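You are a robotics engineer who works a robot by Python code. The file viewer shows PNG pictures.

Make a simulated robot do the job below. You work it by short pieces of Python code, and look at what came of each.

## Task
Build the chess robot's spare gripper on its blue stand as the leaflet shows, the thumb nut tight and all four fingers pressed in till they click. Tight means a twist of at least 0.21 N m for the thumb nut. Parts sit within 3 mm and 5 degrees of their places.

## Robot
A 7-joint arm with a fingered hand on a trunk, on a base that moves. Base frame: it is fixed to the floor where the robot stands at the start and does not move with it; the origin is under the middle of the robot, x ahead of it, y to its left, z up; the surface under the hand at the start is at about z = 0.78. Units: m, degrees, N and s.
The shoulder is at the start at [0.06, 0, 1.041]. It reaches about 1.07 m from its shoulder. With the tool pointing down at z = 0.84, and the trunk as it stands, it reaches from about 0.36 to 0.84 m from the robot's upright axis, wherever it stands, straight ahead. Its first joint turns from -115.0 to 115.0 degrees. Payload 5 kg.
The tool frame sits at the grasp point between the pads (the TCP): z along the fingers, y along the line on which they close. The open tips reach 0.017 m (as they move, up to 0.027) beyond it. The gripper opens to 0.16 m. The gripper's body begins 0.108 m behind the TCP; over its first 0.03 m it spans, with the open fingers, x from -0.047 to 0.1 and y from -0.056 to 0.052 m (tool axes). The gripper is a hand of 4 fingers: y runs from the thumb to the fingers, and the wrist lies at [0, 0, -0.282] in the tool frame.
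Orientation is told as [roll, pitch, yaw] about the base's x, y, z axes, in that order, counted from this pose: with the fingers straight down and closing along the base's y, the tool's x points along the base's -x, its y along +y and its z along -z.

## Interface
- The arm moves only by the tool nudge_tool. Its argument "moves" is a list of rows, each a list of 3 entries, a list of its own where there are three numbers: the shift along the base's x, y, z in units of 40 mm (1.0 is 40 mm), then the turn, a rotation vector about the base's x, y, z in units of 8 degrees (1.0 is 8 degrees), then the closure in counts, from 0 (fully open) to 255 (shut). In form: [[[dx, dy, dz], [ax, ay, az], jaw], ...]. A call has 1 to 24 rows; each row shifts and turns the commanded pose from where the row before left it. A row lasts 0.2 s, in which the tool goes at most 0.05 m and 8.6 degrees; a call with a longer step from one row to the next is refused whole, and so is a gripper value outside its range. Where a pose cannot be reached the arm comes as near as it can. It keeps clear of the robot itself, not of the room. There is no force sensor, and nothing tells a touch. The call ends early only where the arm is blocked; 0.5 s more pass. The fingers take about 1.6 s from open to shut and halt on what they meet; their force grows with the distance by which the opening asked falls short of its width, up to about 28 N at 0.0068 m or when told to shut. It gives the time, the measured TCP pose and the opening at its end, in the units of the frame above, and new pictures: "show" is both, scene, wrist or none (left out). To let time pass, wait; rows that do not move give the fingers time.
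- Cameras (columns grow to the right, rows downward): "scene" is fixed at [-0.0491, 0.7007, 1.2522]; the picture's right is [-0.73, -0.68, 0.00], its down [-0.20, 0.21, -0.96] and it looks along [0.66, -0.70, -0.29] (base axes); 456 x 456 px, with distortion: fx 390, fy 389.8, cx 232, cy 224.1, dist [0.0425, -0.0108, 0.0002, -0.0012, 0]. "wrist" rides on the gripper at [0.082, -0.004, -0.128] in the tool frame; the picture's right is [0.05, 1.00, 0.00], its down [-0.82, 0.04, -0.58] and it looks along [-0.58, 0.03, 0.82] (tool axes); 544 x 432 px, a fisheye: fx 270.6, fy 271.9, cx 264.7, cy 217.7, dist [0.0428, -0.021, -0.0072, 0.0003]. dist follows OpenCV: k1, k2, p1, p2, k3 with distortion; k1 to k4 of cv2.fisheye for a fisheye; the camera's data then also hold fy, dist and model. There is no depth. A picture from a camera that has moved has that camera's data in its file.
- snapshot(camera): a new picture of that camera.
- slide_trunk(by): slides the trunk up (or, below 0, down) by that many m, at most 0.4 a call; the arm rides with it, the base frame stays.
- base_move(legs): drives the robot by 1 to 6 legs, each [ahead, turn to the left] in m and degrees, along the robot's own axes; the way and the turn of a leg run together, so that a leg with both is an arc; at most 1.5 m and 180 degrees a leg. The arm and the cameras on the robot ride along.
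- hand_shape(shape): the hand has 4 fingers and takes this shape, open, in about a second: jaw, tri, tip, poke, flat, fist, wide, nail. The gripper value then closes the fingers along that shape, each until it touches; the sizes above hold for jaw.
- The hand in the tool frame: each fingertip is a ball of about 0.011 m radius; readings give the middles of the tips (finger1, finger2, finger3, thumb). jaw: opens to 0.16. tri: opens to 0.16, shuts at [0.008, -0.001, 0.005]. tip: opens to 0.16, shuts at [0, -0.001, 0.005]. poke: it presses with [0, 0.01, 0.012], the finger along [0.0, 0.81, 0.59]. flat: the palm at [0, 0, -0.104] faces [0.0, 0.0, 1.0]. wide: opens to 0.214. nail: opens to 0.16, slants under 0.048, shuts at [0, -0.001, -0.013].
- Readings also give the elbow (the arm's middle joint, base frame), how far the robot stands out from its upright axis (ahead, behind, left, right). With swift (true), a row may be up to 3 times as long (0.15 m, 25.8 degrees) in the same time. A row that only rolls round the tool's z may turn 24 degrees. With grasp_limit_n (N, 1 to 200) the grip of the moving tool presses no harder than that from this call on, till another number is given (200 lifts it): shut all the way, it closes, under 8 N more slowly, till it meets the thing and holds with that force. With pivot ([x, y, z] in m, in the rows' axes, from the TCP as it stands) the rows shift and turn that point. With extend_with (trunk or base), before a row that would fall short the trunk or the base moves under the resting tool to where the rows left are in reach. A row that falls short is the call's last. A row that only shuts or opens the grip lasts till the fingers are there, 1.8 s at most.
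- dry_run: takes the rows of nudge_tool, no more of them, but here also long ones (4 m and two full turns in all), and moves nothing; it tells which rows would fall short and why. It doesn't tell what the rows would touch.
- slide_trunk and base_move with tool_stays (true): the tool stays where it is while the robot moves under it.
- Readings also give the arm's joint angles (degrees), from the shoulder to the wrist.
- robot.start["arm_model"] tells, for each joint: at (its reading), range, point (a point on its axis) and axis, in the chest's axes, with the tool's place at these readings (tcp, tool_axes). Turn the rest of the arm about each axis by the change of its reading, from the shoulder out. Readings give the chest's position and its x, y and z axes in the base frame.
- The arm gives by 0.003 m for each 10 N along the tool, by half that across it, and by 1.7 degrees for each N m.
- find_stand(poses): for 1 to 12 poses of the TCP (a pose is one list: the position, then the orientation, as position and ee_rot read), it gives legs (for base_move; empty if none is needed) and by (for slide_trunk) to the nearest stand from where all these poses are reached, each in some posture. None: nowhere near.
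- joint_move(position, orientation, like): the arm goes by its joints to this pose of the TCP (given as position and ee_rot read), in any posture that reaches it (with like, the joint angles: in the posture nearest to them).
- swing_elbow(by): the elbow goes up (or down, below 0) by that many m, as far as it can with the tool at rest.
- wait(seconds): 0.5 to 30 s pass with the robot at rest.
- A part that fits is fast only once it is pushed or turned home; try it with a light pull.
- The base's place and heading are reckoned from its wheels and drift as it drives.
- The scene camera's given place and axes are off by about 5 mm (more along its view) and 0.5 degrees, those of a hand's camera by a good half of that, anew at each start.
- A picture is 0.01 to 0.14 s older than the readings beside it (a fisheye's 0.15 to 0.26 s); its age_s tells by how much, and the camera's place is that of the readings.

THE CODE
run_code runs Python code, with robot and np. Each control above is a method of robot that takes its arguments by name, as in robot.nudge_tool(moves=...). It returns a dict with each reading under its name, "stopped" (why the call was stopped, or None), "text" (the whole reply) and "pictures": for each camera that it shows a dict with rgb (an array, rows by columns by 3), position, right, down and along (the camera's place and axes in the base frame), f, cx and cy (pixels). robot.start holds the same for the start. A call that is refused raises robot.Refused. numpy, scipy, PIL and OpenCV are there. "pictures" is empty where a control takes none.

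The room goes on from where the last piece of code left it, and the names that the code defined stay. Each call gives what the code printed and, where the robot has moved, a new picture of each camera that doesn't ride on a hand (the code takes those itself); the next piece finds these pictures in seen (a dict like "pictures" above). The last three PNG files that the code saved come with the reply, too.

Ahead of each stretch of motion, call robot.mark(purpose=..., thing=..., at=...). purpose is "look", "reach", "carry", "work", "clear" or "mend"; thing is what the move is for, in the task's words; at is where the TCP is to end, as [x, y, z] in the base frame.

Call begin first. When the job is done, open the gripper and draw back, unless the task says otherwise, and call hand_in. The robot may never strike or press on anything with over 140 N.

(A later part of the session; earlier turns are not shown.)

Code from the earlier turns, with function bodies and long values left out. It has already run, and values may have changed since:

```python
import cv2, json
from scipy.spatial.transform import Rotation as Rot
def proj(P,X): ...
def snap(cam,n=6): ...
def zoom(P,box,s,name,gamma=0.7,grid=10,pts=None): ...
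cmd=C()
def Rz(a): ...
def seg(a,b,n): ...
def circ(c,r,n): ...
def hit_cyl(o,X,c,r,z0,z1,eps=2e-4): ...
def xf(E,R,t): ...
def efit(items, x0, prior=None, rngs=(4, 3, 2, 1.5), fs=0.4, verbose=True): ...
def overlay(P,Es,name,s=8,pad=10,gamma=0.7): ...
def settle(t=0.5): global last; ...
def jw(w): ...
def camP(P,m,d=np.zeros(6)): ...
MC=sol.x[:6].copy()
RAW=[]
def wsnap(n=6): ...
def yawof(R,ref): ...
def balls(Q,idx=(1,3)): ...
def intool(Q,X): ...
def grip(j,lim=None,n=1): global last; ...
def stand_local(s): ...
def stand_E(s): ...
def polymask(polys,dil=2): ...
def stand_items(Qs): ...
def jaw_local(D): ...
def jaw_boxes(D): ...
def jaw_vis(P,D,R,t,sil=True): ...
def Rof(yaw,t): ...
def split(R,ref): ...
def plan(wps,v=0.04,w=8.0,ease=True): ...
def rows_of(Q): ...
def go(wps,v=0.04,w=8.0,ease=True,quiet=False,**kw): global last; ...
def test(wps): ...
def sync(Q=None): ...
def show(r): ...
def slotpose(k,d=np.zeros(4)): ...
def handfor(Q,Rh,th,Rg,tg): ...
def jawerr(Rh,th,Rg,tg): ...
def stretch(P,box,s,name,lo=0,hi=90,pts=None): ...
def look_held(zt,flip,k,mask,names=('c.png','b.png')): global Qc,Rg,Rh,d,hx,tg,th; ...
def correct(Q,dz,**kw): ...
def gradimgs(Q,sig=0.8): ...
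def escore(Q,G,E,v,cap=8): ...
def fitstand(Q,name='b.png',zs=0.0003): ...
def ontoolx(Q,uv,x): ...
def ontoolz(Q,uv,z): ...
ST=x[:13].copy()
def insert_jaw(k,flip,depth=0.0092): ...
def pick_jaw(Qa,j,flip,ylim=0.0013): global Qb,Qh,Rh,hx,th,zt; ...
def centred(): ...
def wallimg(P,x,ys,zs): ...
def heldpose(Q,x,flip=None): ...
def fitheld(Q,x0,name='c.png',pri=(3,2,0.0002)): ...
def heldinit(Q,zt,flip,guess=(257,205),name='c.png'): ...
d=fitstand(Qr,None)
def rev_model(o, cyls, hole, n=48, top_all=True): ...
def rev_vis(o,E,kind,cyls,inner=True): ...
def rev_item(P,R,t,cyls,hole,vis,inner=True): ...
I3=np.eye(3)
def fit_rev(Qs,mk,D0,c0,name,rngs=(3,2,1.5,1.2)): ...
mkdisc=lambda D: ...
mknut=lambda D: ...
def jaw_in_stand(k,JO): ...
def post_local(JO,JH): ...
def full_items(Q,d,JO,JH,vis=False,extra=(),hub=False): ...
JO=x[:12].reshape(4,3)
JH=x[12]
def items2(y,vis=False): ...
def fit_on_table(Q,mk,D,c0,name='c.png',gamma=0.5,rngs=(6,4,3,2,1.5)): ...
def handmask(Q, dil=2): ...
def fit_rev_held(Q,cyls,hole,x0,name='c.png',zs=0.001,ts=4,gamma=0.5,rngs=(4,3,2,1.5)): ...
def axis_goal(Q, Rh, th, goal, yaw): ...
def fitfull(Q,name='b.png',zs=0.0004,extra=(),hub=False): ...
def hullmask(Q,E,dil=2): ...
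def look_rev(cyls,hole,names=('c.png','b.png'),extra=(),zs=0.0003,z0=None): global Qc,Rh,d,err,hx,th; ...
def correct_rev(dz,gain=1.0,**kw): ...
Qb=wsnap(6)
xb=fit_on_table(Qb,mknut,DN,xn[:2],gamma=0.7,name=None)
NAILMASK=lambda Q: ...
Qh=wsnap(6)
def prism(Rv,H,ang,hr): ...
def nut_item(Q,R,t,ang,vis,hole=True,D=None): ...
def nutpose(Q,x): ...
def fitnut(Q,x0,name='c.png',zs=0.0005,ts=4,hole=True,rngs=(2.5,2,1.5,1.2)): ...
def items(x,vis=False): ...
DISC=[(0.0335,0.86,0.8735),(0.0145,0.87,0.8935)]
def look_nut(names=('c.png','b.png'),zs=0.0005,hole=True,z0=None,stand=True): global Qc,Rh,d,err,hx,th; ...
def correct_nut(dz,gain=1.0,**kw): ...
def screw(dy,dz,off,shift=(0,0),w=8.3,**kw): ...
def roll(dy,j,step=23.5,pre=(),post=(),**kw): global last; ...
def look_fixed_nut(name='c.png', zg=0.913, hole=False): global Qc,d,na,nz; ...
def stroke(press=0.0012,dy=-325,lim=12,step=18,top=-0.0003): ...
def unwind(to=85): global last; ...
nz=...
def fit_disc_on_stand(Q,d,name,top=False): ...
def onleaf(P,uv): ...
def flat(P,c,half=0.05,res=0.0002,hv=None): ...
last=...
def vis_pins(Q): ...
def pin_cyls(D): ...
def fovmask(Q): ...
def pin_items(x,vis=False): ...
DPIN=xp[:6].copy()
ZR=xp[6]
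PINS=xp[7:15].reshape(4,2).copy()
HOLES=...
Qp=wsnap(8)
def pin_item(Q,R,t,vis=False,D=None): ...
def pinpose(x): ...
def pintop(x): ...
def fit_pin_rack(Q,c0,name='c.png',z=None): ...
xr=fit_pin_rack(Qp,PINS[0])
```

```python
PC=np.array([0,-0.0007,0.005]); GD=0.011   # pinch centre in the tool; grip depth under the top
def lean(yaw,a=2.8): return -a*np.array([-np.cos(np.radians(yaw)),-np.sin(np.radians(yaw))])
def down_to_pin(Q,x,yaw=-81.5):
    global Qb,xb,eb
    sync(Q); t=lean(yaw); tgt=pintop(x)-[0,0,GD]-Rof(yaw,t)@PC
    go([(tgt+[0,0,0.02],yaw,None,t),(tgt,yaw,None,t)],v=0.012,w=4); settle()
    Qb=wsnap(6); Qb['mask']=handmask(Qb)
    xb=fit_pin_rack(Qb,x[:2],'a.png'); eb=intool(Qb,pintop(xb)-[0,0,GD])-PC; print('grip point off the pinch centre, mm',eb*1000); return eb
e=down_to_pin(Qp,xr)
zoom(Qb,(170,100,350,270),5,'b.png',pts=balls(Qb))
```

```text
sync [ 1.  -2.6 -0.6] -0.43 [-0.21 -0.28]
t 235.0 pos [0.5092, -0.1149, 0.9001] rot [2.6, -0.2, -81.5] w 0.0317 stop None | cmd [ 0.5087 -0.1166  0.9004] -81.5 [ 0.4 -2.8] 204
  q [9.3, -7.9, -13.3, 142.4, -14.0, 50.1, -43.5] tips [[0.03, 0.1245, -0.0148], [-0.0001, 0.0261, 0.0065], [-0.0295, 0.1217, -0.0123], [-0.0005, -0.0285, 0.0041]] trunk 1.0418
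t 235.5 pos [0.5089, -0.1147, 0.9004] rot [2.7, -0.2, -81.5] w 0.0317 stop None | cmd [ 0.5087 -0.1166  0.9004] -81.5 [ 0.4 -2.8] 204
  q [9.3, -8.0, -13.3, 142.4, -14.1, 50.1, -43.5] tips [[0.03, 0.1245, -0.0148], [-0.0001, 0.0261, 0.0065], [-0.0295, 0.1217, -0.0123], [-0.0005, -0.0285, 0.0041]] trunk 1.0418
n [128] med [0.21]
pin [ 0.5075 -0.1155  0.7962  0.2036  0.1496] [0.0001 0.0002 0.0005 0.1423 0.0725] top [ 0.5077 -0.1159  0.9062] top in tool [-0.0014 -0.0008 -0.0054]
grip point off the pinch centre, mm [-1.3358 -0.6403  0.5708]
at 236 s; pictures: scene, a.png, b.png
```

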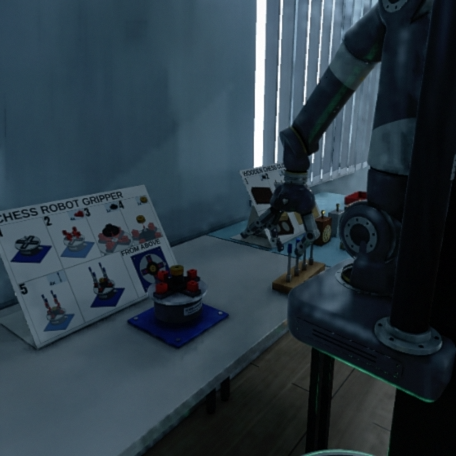

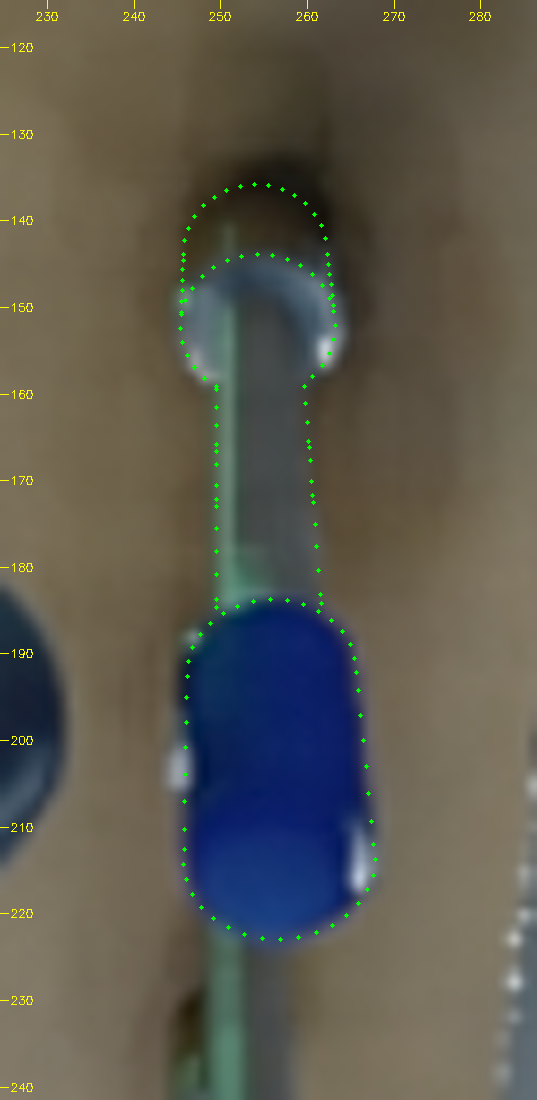

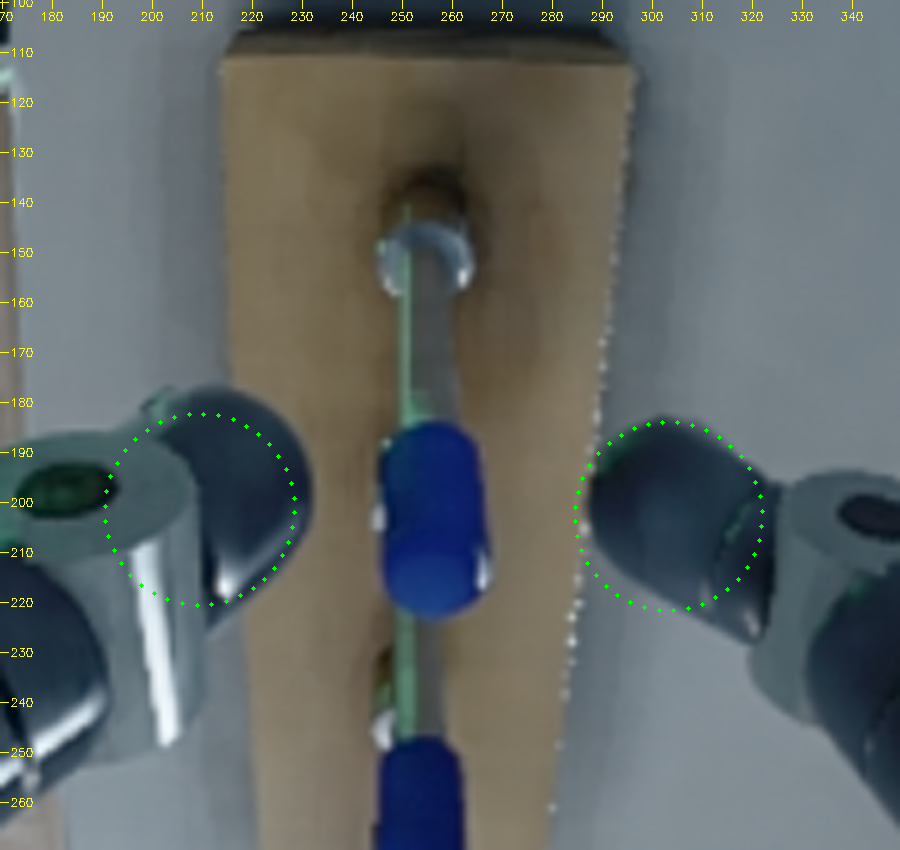

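```python
PC=np.array([0,0.0,0.005])
def close_on_pin(lim=6):
    global Qh,last
    e=intool(Qb,pintop(xb)-[0,0,GD])-PC; e[2]=0; s=Qb['tR']@e; s[2]=0
    pre=[[[float(k) for k in s/0.04],[0,0,0],cmd.j]] if np.linalg.norm(s)>0.0011 else []
    if pre: cmd.p=cmd.p+s
    last=robot.nudge_tool(moves=pre+[[[0,0,0],[0,0,0],255]],grasp_limit_n=lim); cmd.j=255; show(last)
    Qh=wsnap(6); Qh['mask']=handmask(Qh)
close_on_pin()
zoom(Qh,(170,100,350,270),5,'b.png',pts=balls(Qh))
xh=fit_pin_rack(Qh,xb[:2],'a.png')
```

```text
t 237.4 pos [0.5079, -0.1167, 0.9004] rot [2.6, -0.2, -81.5] w 0.0078 stop None | cmd [ 0.5076 -0.1181  0.9004] -81.5 [ 0.4 -2.8] 255
  q [9.4, -8.1, -13.5, 142.5, -14.1, 50.1, -43.8] tips [[0.0298, 0.1143, -0.0057], [-0.0005, 0.0144, 0.0057], [-0.0302, 0.113, -0.0061], [-0.0004, -0.0166, 0.0041]] trunk 1.0418
n [107] med [0.26]
pin [ 0.509  -0.1166  0.7961  0.091  -0.3167] [0.0001 0.0002 0.0005 0.1443 0.0887] top [ 0.5084 -0.1168  0.9061] top in tool [-0.0001  0.0009 -0.0058]
at 237 s; pictures: scene, b.png, a.png
```

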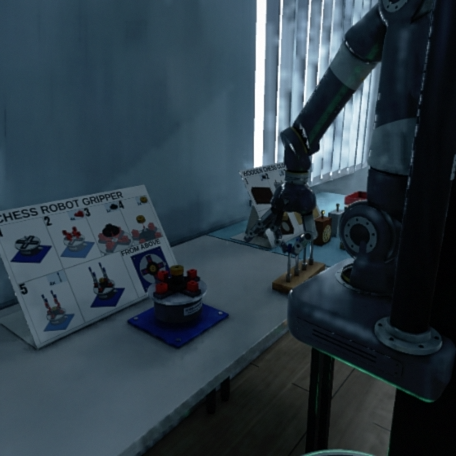

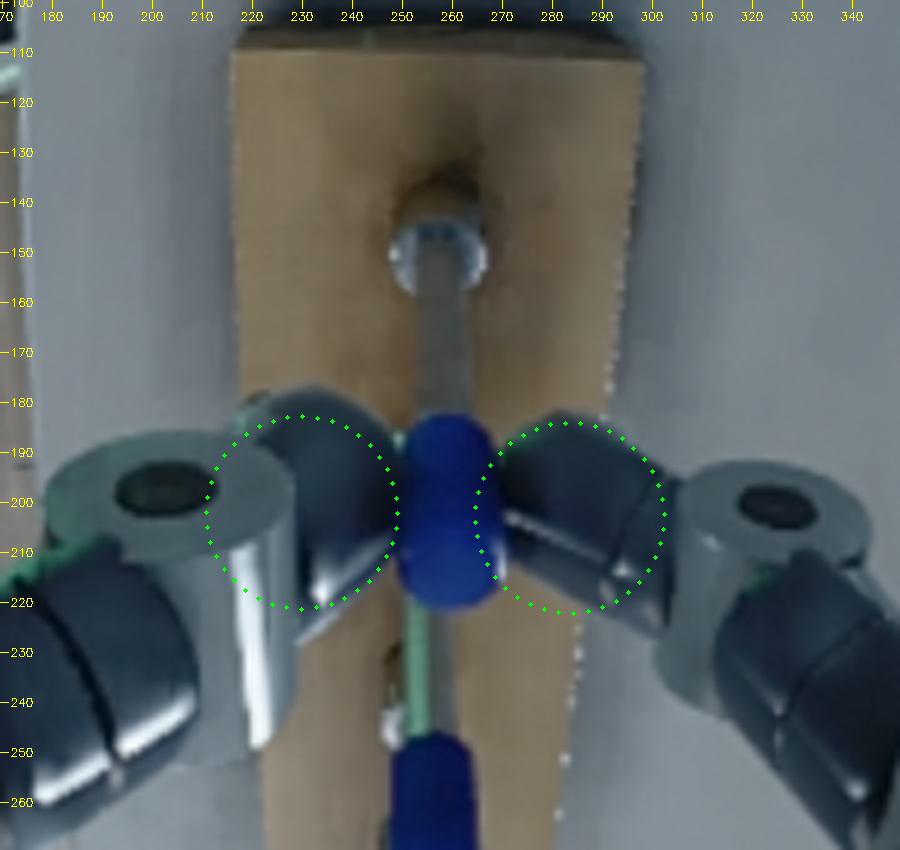

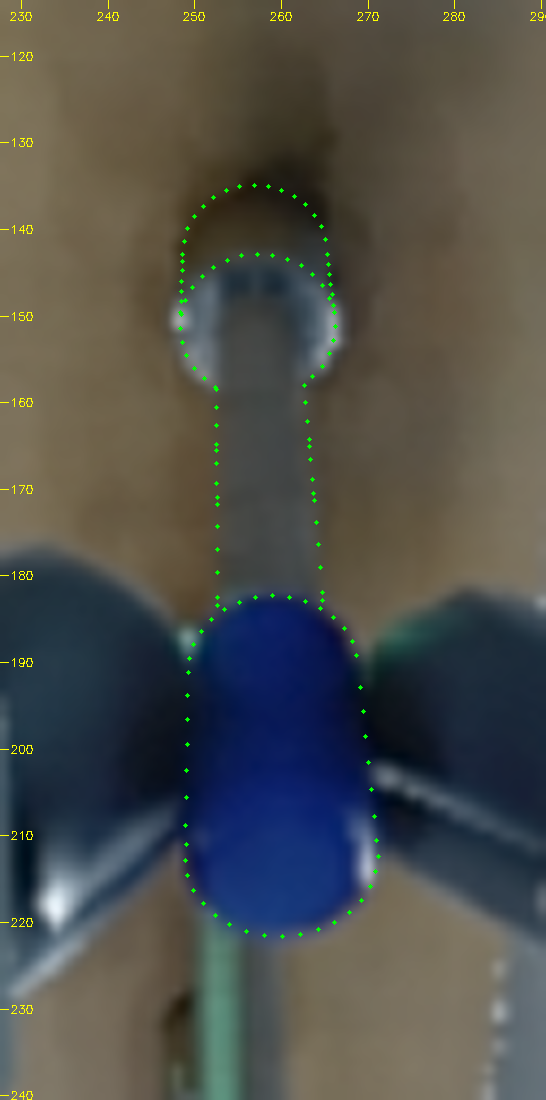

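```python
def fit_pin_held(Q,x0=None,name='a.png',zs=0.0004):
    # x: the top in the tool frame, lean of the pin about base x and y
    def pose(x):
        R=Rot.from_rotvec(np.radians([x[3],x[4],0])).as_matrix(); return R,Q['tp']+Q['tR']@x[:3]-R@[0,0,DPIN[5]]
    x0=np.array(x0,float); G=gradimgs(Q); best=(-1,)
    v=pin_item(Q,*pose(x0),True)
    for a in np.arange(-4,4.01,0.4):
        for b in np.arange(-4,4.01,0.4):
            x=x0+[0,0,0,a,b]; R,t=pose(x); s=escore(Q,G,pin_item(Q,R,t)[1],v,cap=20)
            if s>best[0]: best=(s,x)
    items=lambda x,vis=False:[pin_item(Q,*pose(x),vis)]
    x,sd=efit(items,best[1],prior=lambda x:[(x[2]-x0[2])/zs],rngs=(2.5,2,1.5,1.2))
    if name: overlay(Q,[items(x)[0][1][items(x,True)[0]]],name,s=10,pad=20)
    R,t=pose(x); print('held: top in tool',np.round(x[:3]*1000,2),'lean',np.round(x[3:],2),'+-',np.round(sd[3:],2),'foot',t); return x,R,t
ph=np.r_[intool(Qh,pintop(xh)),0,0]
robot.mark(purpose='carry',thing='first finger',at=[*map(float,HOLES[1,:2]),0.99])
go([(cmd.p+[0,0,0.028],None,None)],v=0.008,grasp_limit_n=12)
Qc=wsnap(6); Qc['mask']=handmask(Qc); ph1,Rp,tp_=fit_pin_held(Qc,ph)
S=snap('scene',8); zoom(S,(265,215,335,300),11,'b.png',gamma=0.7)
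```

```text
t 238.7 pos [0.5075, -0.1176, 0.9291] rot [2.7, -0.1, -81.6] w 0.0079 stop None | cmd [ 0.5076 -0.1181  0.9284] -81.5 [ 0.4 -2.8] 255
  q [9.5, -11.5, -12.9, 140.4, -16.8, 56.5, -44.7] tips [[0.0305, 0.1024, 0.0015], [-0.0005, 0.0144, 0.0057], [-0.0304, 0.0952, 0.0049], [0.0007, -0.0157, 0.0041]] trunk 1.0418
n [109] med [0.28]
held: top in tool [ 0.09  1.12 -5.97] lean [-0.33  0.48] +- [0.11 0.09] foot [ 0.5073 -0.1174  0.8248]
at 239 s; pictures: scene, a.png, b.png
```

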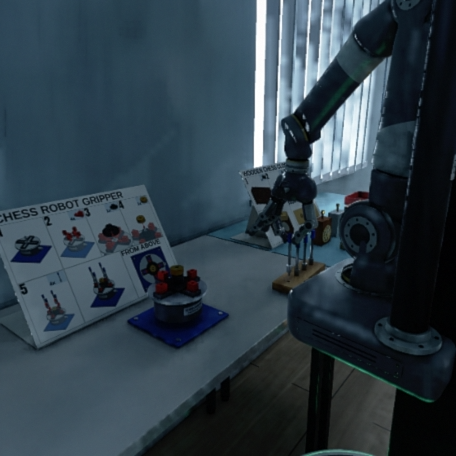

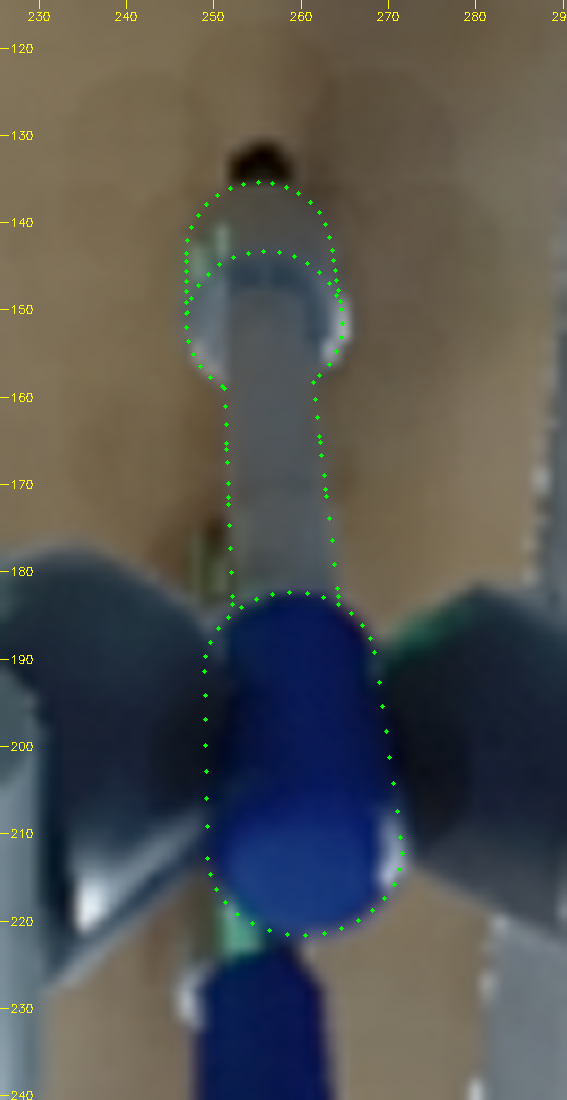

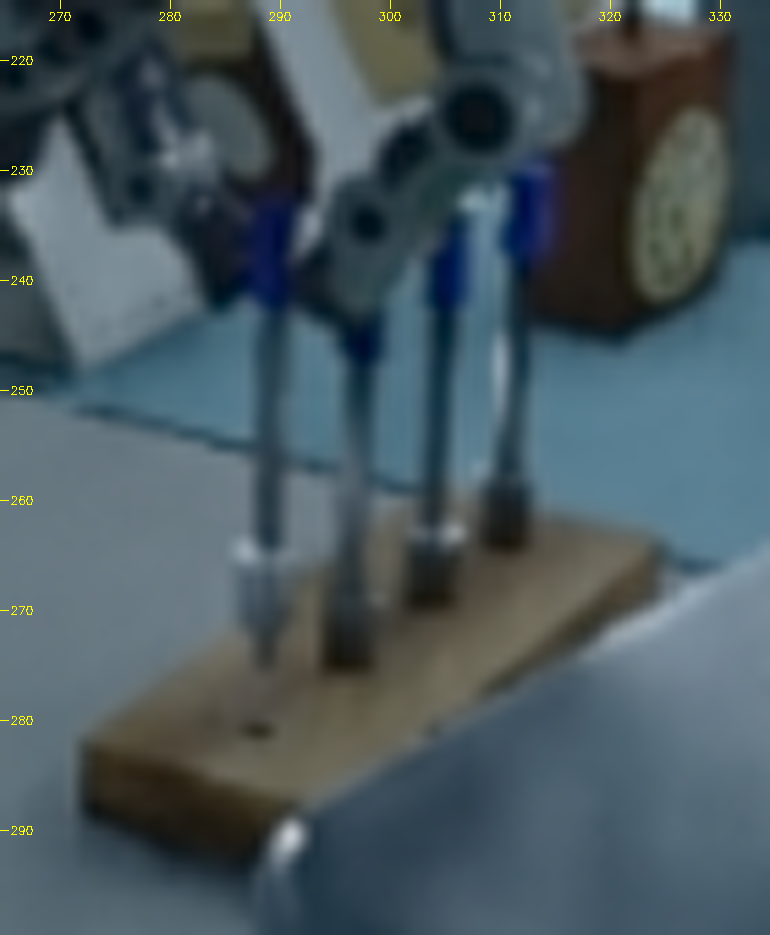

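```python
PEG=0.013
def carry_pin(k,ph,gap=0.008,yaw=-85,via=None):
    t=lean(yaw); R=Rof(yaw,t); tgt=HOLES[k]+[0,0,gap+PEG+DPIN[5]]-R@ph[:3]; p=cmd.p.copy(); zc=1.048
    u=tgt[:2]-p[:2]; L=np.linalg.norm(u); u/=L
    w=[((*(p[:2]+0.01*u),p[2]+0.03),None,None),((*(p[:2]+0.07*u),1.01),None,None),((*(p[:2]+0.15*u),zc),-84,None,lean(-84))]
    if via is not None: w.append(((*via,zc),yaw,None,t))
    w+=[((*(tgt[:2]-0.012*u),zc),yaw,None,t),((*tgt[:2],zc-0.012),yaw,None,t)]
    go(w,v=0.035,quiet=True); go([(tgt,yaw,None,t)],v=0.012); settle()
def look_pin(k,name='a.png',placed=(),nm2='b.png'):
    global Qc,d,ph,Rp,foot,err
    Qc=wsnap(8); Qc['mask']=handmask(Qc); m0=Qc['mask'].copy()
    ph,Rp,foot=fit_pin_held(Qc,np.r_[ph[:3],0,0],name)
    ex=DISC+[(0.0175,0.892,0.911)]
    Qc['mask']=m0|pinmask(Qc,Rp,foot)
    for j in placed: Qc['mask']|=pinmask(Qc,I3,HOLES[j])
    d=fitfull(Qc,nm2,extra=ex)
    Rk,tk=jaw_in_stand(k,JO); hole=np.r_[ST[:2],ST[3]+JH]+d[:3]+Rz(ST[2]+d[3])@tk
    end=foot-Rp@[0,0,PEG]; err=end-hole
    print('peg end - hole, mm',np.round(err*1000,2),'| foot above post %.1f mm'%((foot[2]-hole[2])*1000)); return err
def pinmask(Q,R,t):
    m=np.zeros((432,544),np.uint8)
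    for r,z0,z1 in pin_cyls(DPIN)+[(0.003,-PEG,0)]:
        E=xf(np.vstack([circ((0,0,z0),r,24),circ((0,0,z1),r,24)]),R,t); u=proj(Q,E[:,:3])
        cv2.fillConvexPoly(m,cv2.convexHull(np.round(u).astype(np.int32)),1)
    return cv2.dilate(m,np.ones((5,5),np.uint8))>0
ph=ph1
carry_pin(1,ph)
look_pin(1)
S=snap('scene',8); zoom(S,(135,215,215,320),9,'c.png',gamma=0.6)
```

```text
t 241.5 pos [0.5189, -0.0671, 0.9691] rot [2.7, -0.2, -81.5] w 0.0079 stop None | cmd [0.5946 0.2452 1.0103] -85.0 [ 0.2 -2.8] 255
  q [19.6, -15.6, 5.2, 137.4, -15.0, 65.3, -42.4] tips [[0.0305, 0.1024, 0.0015], [-0.0005, 0.0144, 0.0057], [-0.0304, 0.0952, 0.0049], [0.0007, -0.0157, 0.0041]] trunk 1.0416
t 242.0 pos [0.519, -0.0672, 0.9691] rot [2.7, -0.2, -81.5] w 0.0079 stop None | cmd [0.5946 0.2452 1.0103] -85.0 [ 0.2 -2.8] 255
  q [19.6, -15.6, 5.1, 137.4, -15.0, 65.3, -42.4] tips [[0.0305, 0.1024, 0.0015], [-0.0005, 0.0144, 0.0057], [-0.0304, 0.0952, 0.0049], [0.0007, -0.0157, 0.0041]] trunk 1.0416
n [108] med [0.21]
held: top in tool [ 0.12  1.33 -6.1 ] lean [-0.24  0.73] +- [0.11 0.08] foot [ 0.5187 -0.0677  0.8651]
n [0] med [None]
stand shift [0. 0. 0. 0. 0. 0.] [0.003  0.003  0.0004]
peg end - hole, mm [ -76.9  -313.76  -33.2 ] | foot above post -20.2 mm
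at 242 s; pictures: scene, a.png, c.png
```

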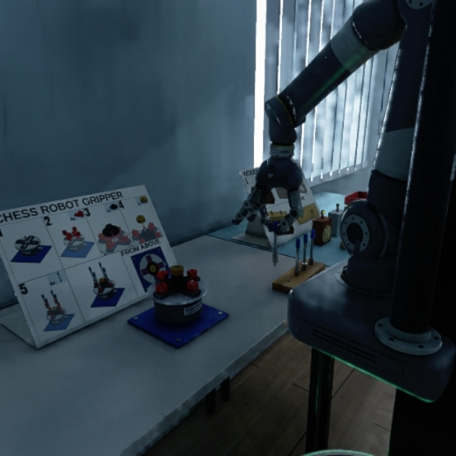

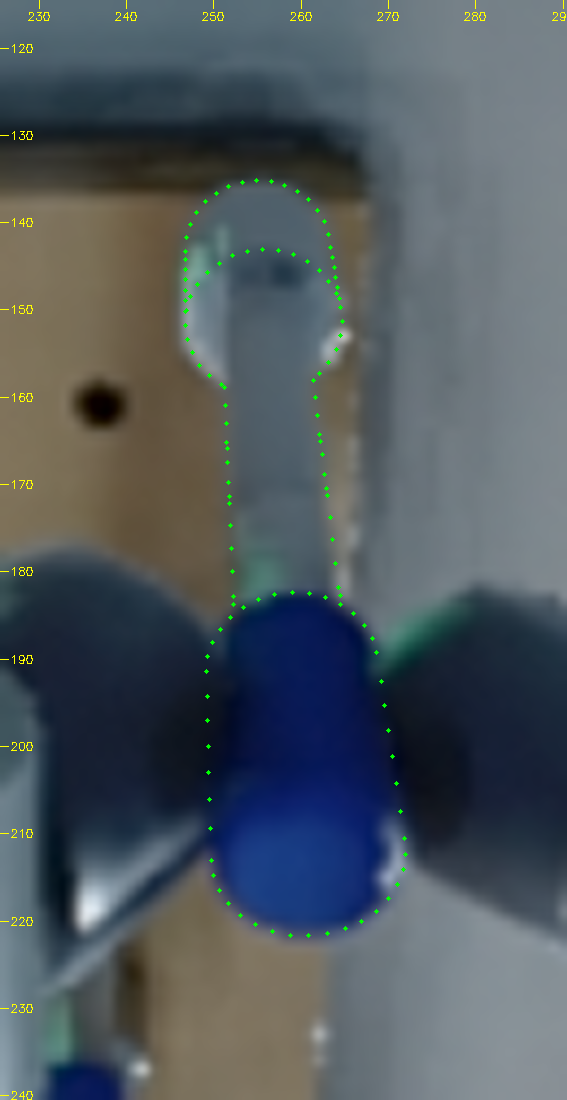

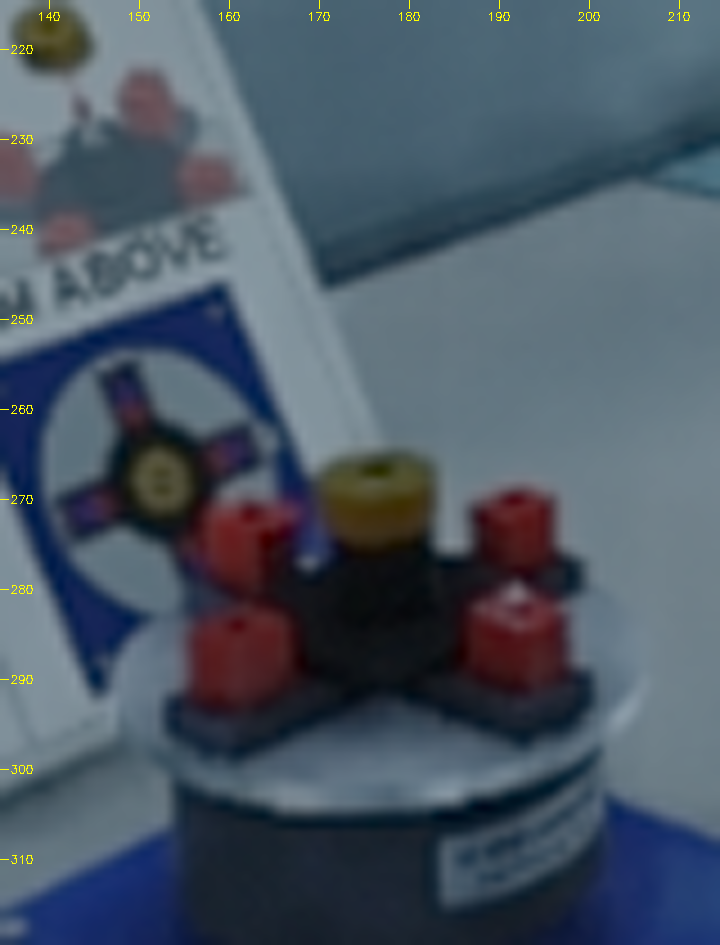

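```python
print(last['text']); print(last.keys())
sync(Qc); cmd.yaw=-81.5; cmd.t=lean(-81.5)
p=cmd.p.copy(); tgt=HOLES[1]+[0,0,0.008+PEG+DPIN[5]]-Rof(-85,lean(-85))@ph[:3]
def test2(w,v=0.035):
    Q=plan(w,v,8,True); print(np.round(Q[:,:3],3).tolist()); return robot.dry_run(moves=rows_of(Q))['text']
print(test2([((0.522,-0.05,1.01),None,None),((0.543,0.028,1.048),-84,None),((0.59,0.233,1.048),-85,None),((*tgt[:2],1.036),None,None)]))
print(test2([((0.55,0.02,1.01),None,None),((0.575,0.11,1.045),-84,None),((0.59,0.233,1.048),-85,None),((*tgt[:2],1.036),None,None)]))
print(robot.start['arm_model'])
```

```text
clock: 242.0
position: [0.519, -0.0672, 0.9691]
ee_rot: [2.7, -0.2, -81.5]
width: 0.0079
shape: tip
fingertips: [[0.0305, 0.1024, 0.0015], [-0.0005, 0.0144, 0.0057], [-0.0304, 0.0952, 0.0049], [0.0007, -0.0157, 0.0041]]
joint angles: [19.6, -15.6, 5.1, 137.4, -15.0, 65.3, -42.4]
elbow: [0.1658, 0.0259, 1.4224]
trunk travel left (down, up): [-0.65, 0.34]
robot x, y, heading: [0.1648, 0.0018, -0.1]
stands out: [0.467, 0.302, 0.345, 0.345]
chest position: [0.1659, 0.0009, 1.0416]
chest axes: [[1.0, -0.0011, -0.0001], [0.0011, 1.0, 0.0], [0.0001, 0.0, 1.0]]
dict_keys(['stopped', 'text', 'clock', 'position', 'ee_rot', 'width', 'shape', 'fingertips', 'joint angles', 'elbow', 'trunk travel left (down, up)', 'robot x, y, heading', 'stands out', 'chest position', 'chest axes', 'pictures'])
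sync [ -75.6 -312.8  -41.3] 3.45 [-0.02  0.12]
[[0.519, -0.068, 0.969], [0.52, -0.061, 0.984], [0.523, -0.046, 1.012], [0.531, -0.017, 1.026], [0.539, 0.012, 1.04], [0.546, 0.042, 1.048], [0.554, 0.074, 1.048], [0.561, 0.106, 1.048], [0.568, 0.138, 1.048], [0.576, 0.17, 1.048], [0.583, 0.202, 1.048], [0.59, 0.234, 1.047], [0.594, 0.245, 1.036]]
would fall short: row 2, 3, 4, 5, 6, 7, 8, 9 (row 2: the arm would meet the robot's body; short by 0.02 m and 0.0 degrees; another posture of the arm reaches the last pose; with extend_with the robot looks for a place from which the rows are in reach)
fingertips at the last pose, as now bent (base frame): [[0.695, 0.284, 1.038], [0.609, 0.247, 1.03], [0.692, 0.224, 1.035], [0.579, 0.244, 1.031]]
[[0.519, -0.068, 0.969], [0.524, -0.053, 0.976], [0.535, -0.023, 0.99], [0.545, 0.006, 1.004], [0.555, 0.037, 1.016], [0.563, 0.068, 1.029], [0.572, 0.099, 1.041], [0.578, 0.131, 1.046], [0.582, 0.165, 1.046], [0.586, 0.199, 1.047], [0.59, 0.233, 1.048], [0.594, 0.245, 1.036]]
every row is in reach
fingertips at the last pose, as now bent (base frame): [[0.694, 0.284, 1.038], [0.609, 0.246, 1.03], [0.692, 0.224, 1.035], [0.579, 0.244, 1.031]]
{'at': [49.21, 12.33, 10.19, 100.72, -24.91, 79.39, -150.87], 'range': [[-112.0, 112.0], [-18.0, 155.0], [-147.0, 147.0], [2.0, 147.0], [-164.0, 164.0], [-164.0, 164.0], [-172.0, 172.0]], 'point': [[0.06, 0.0, -0.0999], [0.06, 0.0001, 0.0001], [0.0762, -0.0187, 0.1135], [0.1441, -0.0867, 0.3697], [0.246, -0.1694, 0.3573], [0.4393, -0.3222, 0.2535], [0.4393, -0.3222, 0.1835]], 'axis': [[0.0, -0.0001, -1.0], [0.7571, 0.6534, 0.0], [0.1395, -0.1616, 0.9769], [0.6321, 0.7739, 0.0378], [0.723, -0.5716, -0.3881], [0.7564, 0.4214, -0.5003], [0.0, -0.0001, -1.0]], 'slides': [False, False, False, False, False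, False, False], 'tcp': [0.4393, -0.3222, -0.0282], 'tool_axes': [[-1.0, 0.0, 0.0], [0.0, 1.0, -0.0001], [0.0, -0.0001, -1.0]]}
at 242 s; pictures: scene
```

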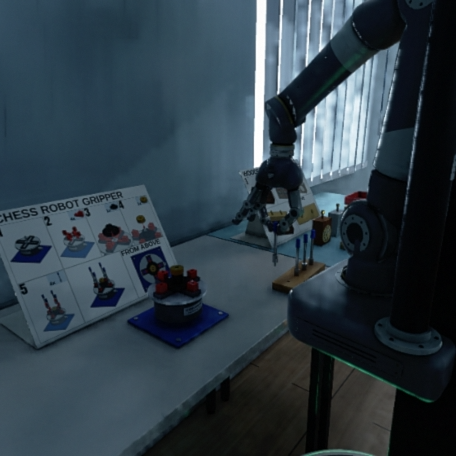

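```python
def go(wps,v=0.04,w=8.0,ease=True,quiet=False,tol=0.008,check=True,**kw):
    global last
    Q=plan(wps,v,w,ease); rows=rows_of(Q)
    for i in range(0,len(rows),24):
        if check:
            tx=robot.dry_run(moves=rows[i:i+24])['text']
            if 'every row is in reach' not in tx: print(tx); raise RuntimeError('would fall short')
        r=robot.nudge_tool(moves=rows[i:i+24],**kw); last=r
        k=min(i+24,len(rows)); cmd.p=Q[k,:3].copy(); cmd.yaw=Q[k,3]; cmd.j=int(round(Q[k,4])); cmd.t=Q[k,5:7].copy()
        if r['stopped'] or np.linalg.norm(np.array(r['position'])-cmd.p)>tol: print('STOPPED/SHORT',r['text']); raise RuntimeError('stopped')
    if not quiet: show(r)
    return r
robot.mark(purpose='carry',thing='first finger',at=[*map(float,HOLES[1,:2]),0.99])
T85=lean(-85)
go([((0.55,0.02,1.01),None,None),((0.575,0.11,1.045),-84,None,lean(-84)),((0.592,0.233,1.046),-85,None,T85),((*tgt[:2],1.034),None,None)],v=0.035,quiet=True)
go([(tgt,None,None)],v=0.012); settle()
look_pin(1)
S=snap('scene',8); zoom(S,(135,215,215,320),9,'c.png',gamma=0.6)
```

```text
t 245.5 pos [0.5932, 0.2461, 1.0098] rot [2.5, 0.0, -84.9] w 0.0079 stop None | cmd [0.5944 0.2452 1.0102] -85.0 [ 0.2 -2.8] 255
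  q [1.0, 3.8, 37.0, 112.6, -24.4, 73.3, 12.1] tips [[0.0305, 0.1024, 0.0015], [-0.0005, 0.0144, 0.0057], [-0.0304, 0.0952, 0.0049], [0.0007, -0.0157, 0.0041]] trunk 1.0416
t 246.0 pos [0.5934, 0.2459, 1.01] rot [2.6, 0.2, -84.9] w 0.0079 stop None | cmd [0.5944 0.2452 1.0102] -85.0 [ 0.2 -2.8] 255
  q [1.1, 3.7, 37.0, 112.6, -24.4, 73.3, 12.0] tips [[0.0305, 0.1024, 0.0015], [-0.0005, 0.0144, 0.0057], [-0.0304, 0.0952, 0.0049], [0.0007, -0.0157, 0.0041]] trunk 1.0416
n [108] med [0.2]
held: top in tool [ 0.16  1.41 -6.25] lean [0.02 1.02] +- [0.11 0.08] foot [0.5927 0.2471 0.9058]
n [127] med [0.18]
stand shift [-0.0002 -0.0009 -0.0001  0.145   0.0592  0.0427] [0.0001 0.0002 0.0002]
peg end - hole, mm [-2.61  2.02  7.57] | foot above post 20.6 mm
at 246 s; pictures: scene, a.png, b.png, c.png
```

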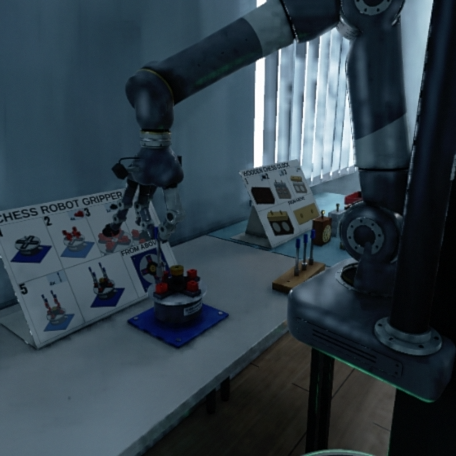

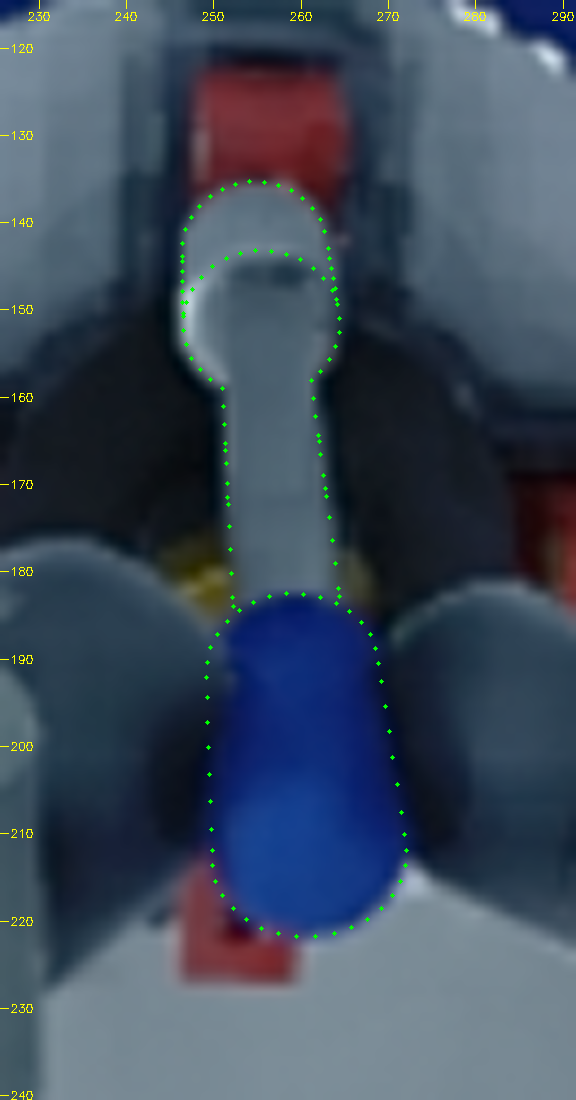

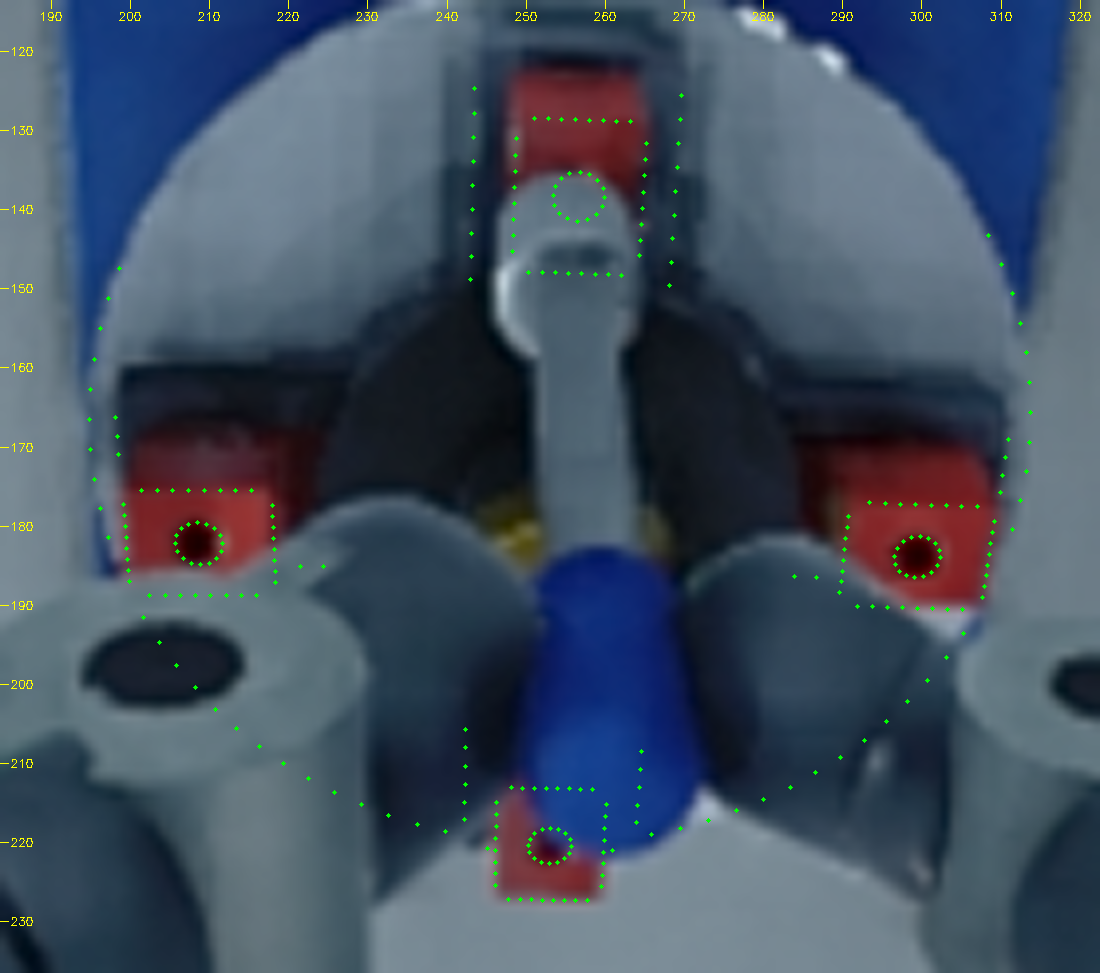

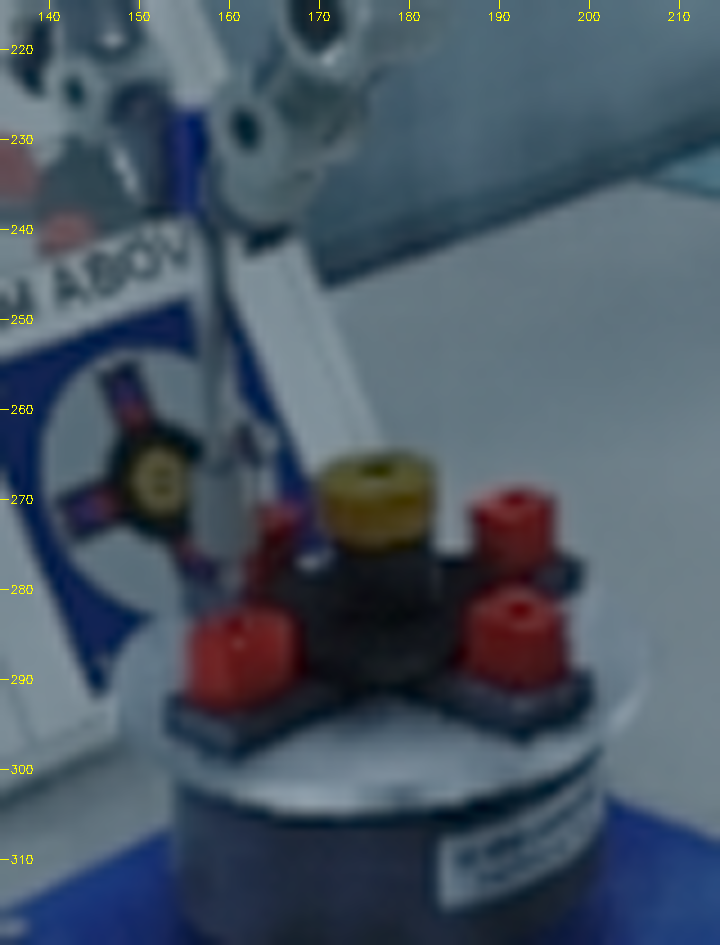

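```python
def correct_pin(gap,tilt=True,gain=1.0):
    end=foot-Rp@[0,0,PEG]; goal=end-err*[gain,gain,1]+[0,0,gap]
    rv=-np.r_[ph[3],ph[4],0] if tilt else np.zeros(3); dR=Rot.from_rotvec(np.radians(rv)).as_matrix()
    new=goal+dR@(Qc['tp']-end); s=new-Qc['tp']; print('shift mm',np.round(s*1000,2),'tilt',np.round(rv[:2],2))
    go([(cmd.p+s,None,None,cmd.t+rv[:2])],v=0.004,w=2,quiet=True); settle()
correct_pin(0.0028)
look_pin(1)
S=snap('scene',8); zoom(S,(145,250,185,300),18,'c.png',gamma=0.6)
```

```text
shift mm [ 0.53 -1.97 -4.77] tilt [-0.02 -1.02]
t 247.3 pos [0.5937, 0.2435, 1.0047] rot [3.7, -0.2, -84.9] w 0.0079 stop None | cmd [0.5949 0.2432 1.0054] -85.0 [ 0.2 -3.8] 255
  q [1.1, 3.1, 36.9, 114.0, -24.1, 71.1, 13.1] tips [[0.0305, 0.1024, 0.0015], [-0.0005, 0.0144, 0.0057], [-0.0304, 0.0952, 0.0049], [0.0007, -0.0157, 0.0041]] trunk 1.0416
n [107] med [0.22]
held: top in tool [ 0.33  1.44 -6.43] lean [-0.12 -0.09] +- [0.11 0.08] foot [0.5951 0.2445 0.9008]
n [129] med [0.19]
stand shift [-0.0001 -0.001  -0.0005  0.2227  0.0301  0.0924] [0.0001 0.0001 0.0002]
peg end - hole, mm [-0.05 -0.47  3.  ] | foot above post 16.0 mm
at 247 s; pictures: scene, a.png, b.png, c.png
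```

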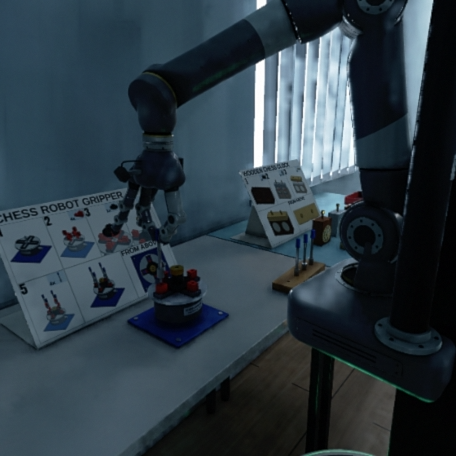

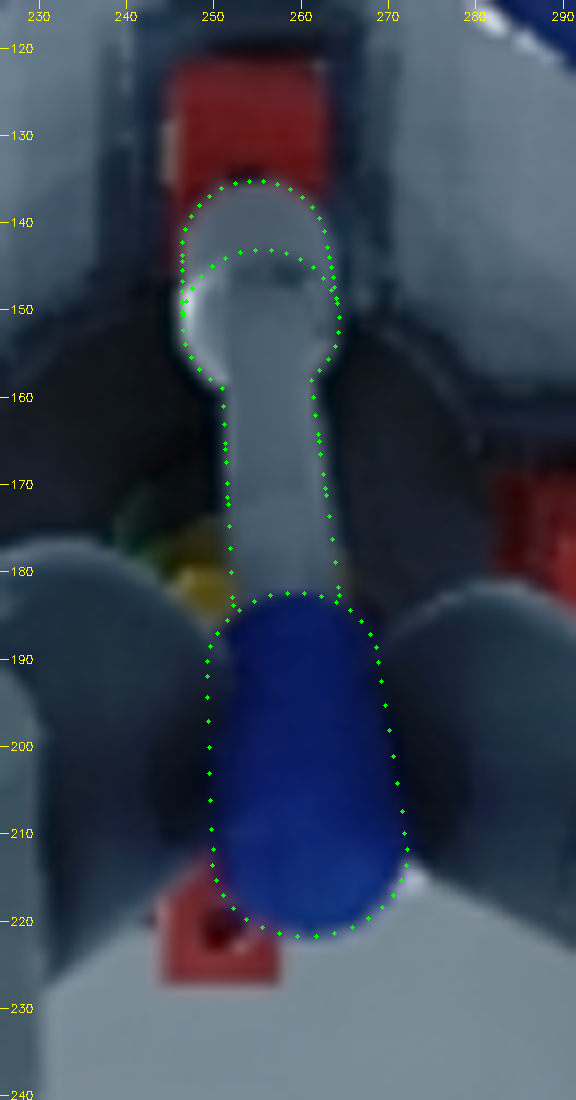

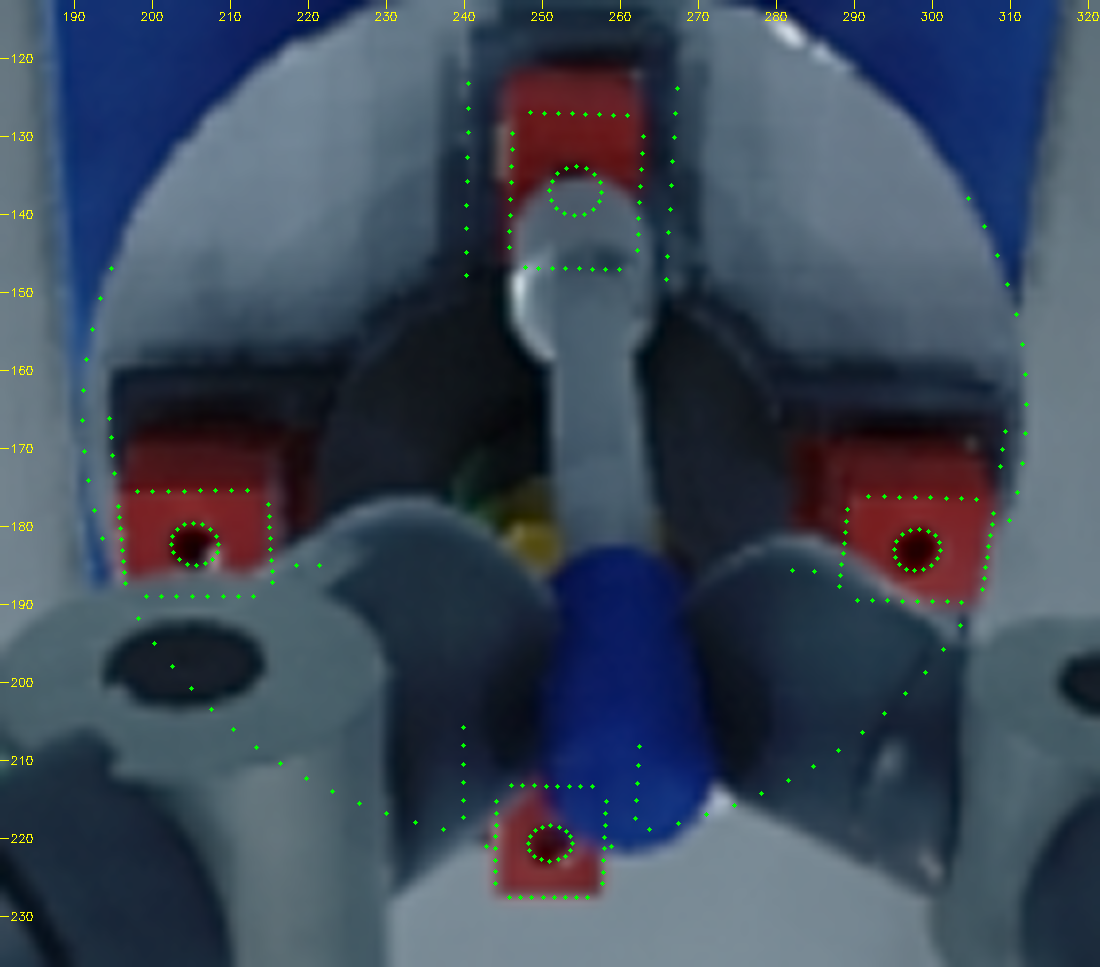

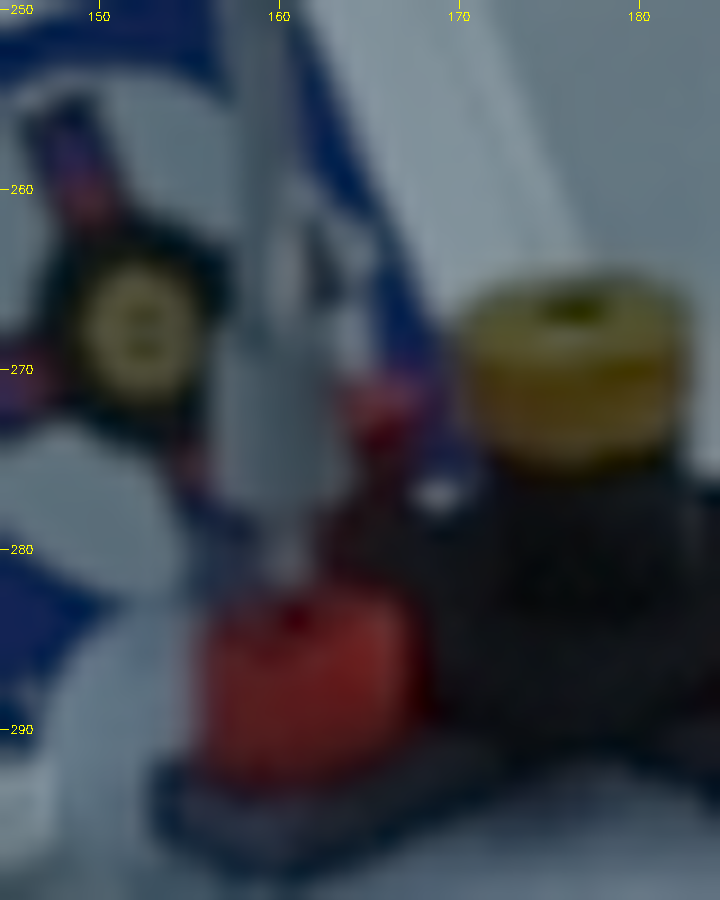

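```python
robot.mark(purpose='work',thing='first finger',at=[*map(float,HOLES[1,:2]),0.985])
go([(cmd.p+[0,0.0003,-0.003],None,None),(cmd.p+[0,0.0003,-0.009],None,None)],v=0.003,quiet=True); settle()
look_pin(1)
S=snap('scene',8); zoom(S,(145,250,185,300),18,'c.png',gamma=0.6)
```

```text
t 249.0 pos [0.5956, 0.2434, 0.9973] rot [3.7, -0.2, -84.9] w 0.0079 stop None | cmd [0.5949 0.2435 0.9964] -85.0 [ 0.2 -3.8] 255
  q [0.9, 3.8, 36.9, 114.6, -24.1, 69.7, 13.9] tips [[0.0305, 0.1024, 0.0015], [-0.0005, 0.0144, 0.0057], [-0.0304, 0.0952, 0.0049], [0.0007, -0.0157, 0.0041]] trunk 1.0416
n [107] med [0.24]
held: top in tool [ 0.29  1.52 -6.47] lean [-0.04  0.16] +- [0.11 0.09] foot [0.5958 0.2445 0.8934]
n [129] med [0.23]
stand shift [ 0.0002 -0.0011  0.0001  0.0468  0.0511  0.1758] [0.0001 0.0002 0.0002]
peg end - hole, mm [ 0.24 -0.42 -5.08] | foot above post 7.9 mm
at 249 s; pictures: scene, a.png, b.png, c.png
```

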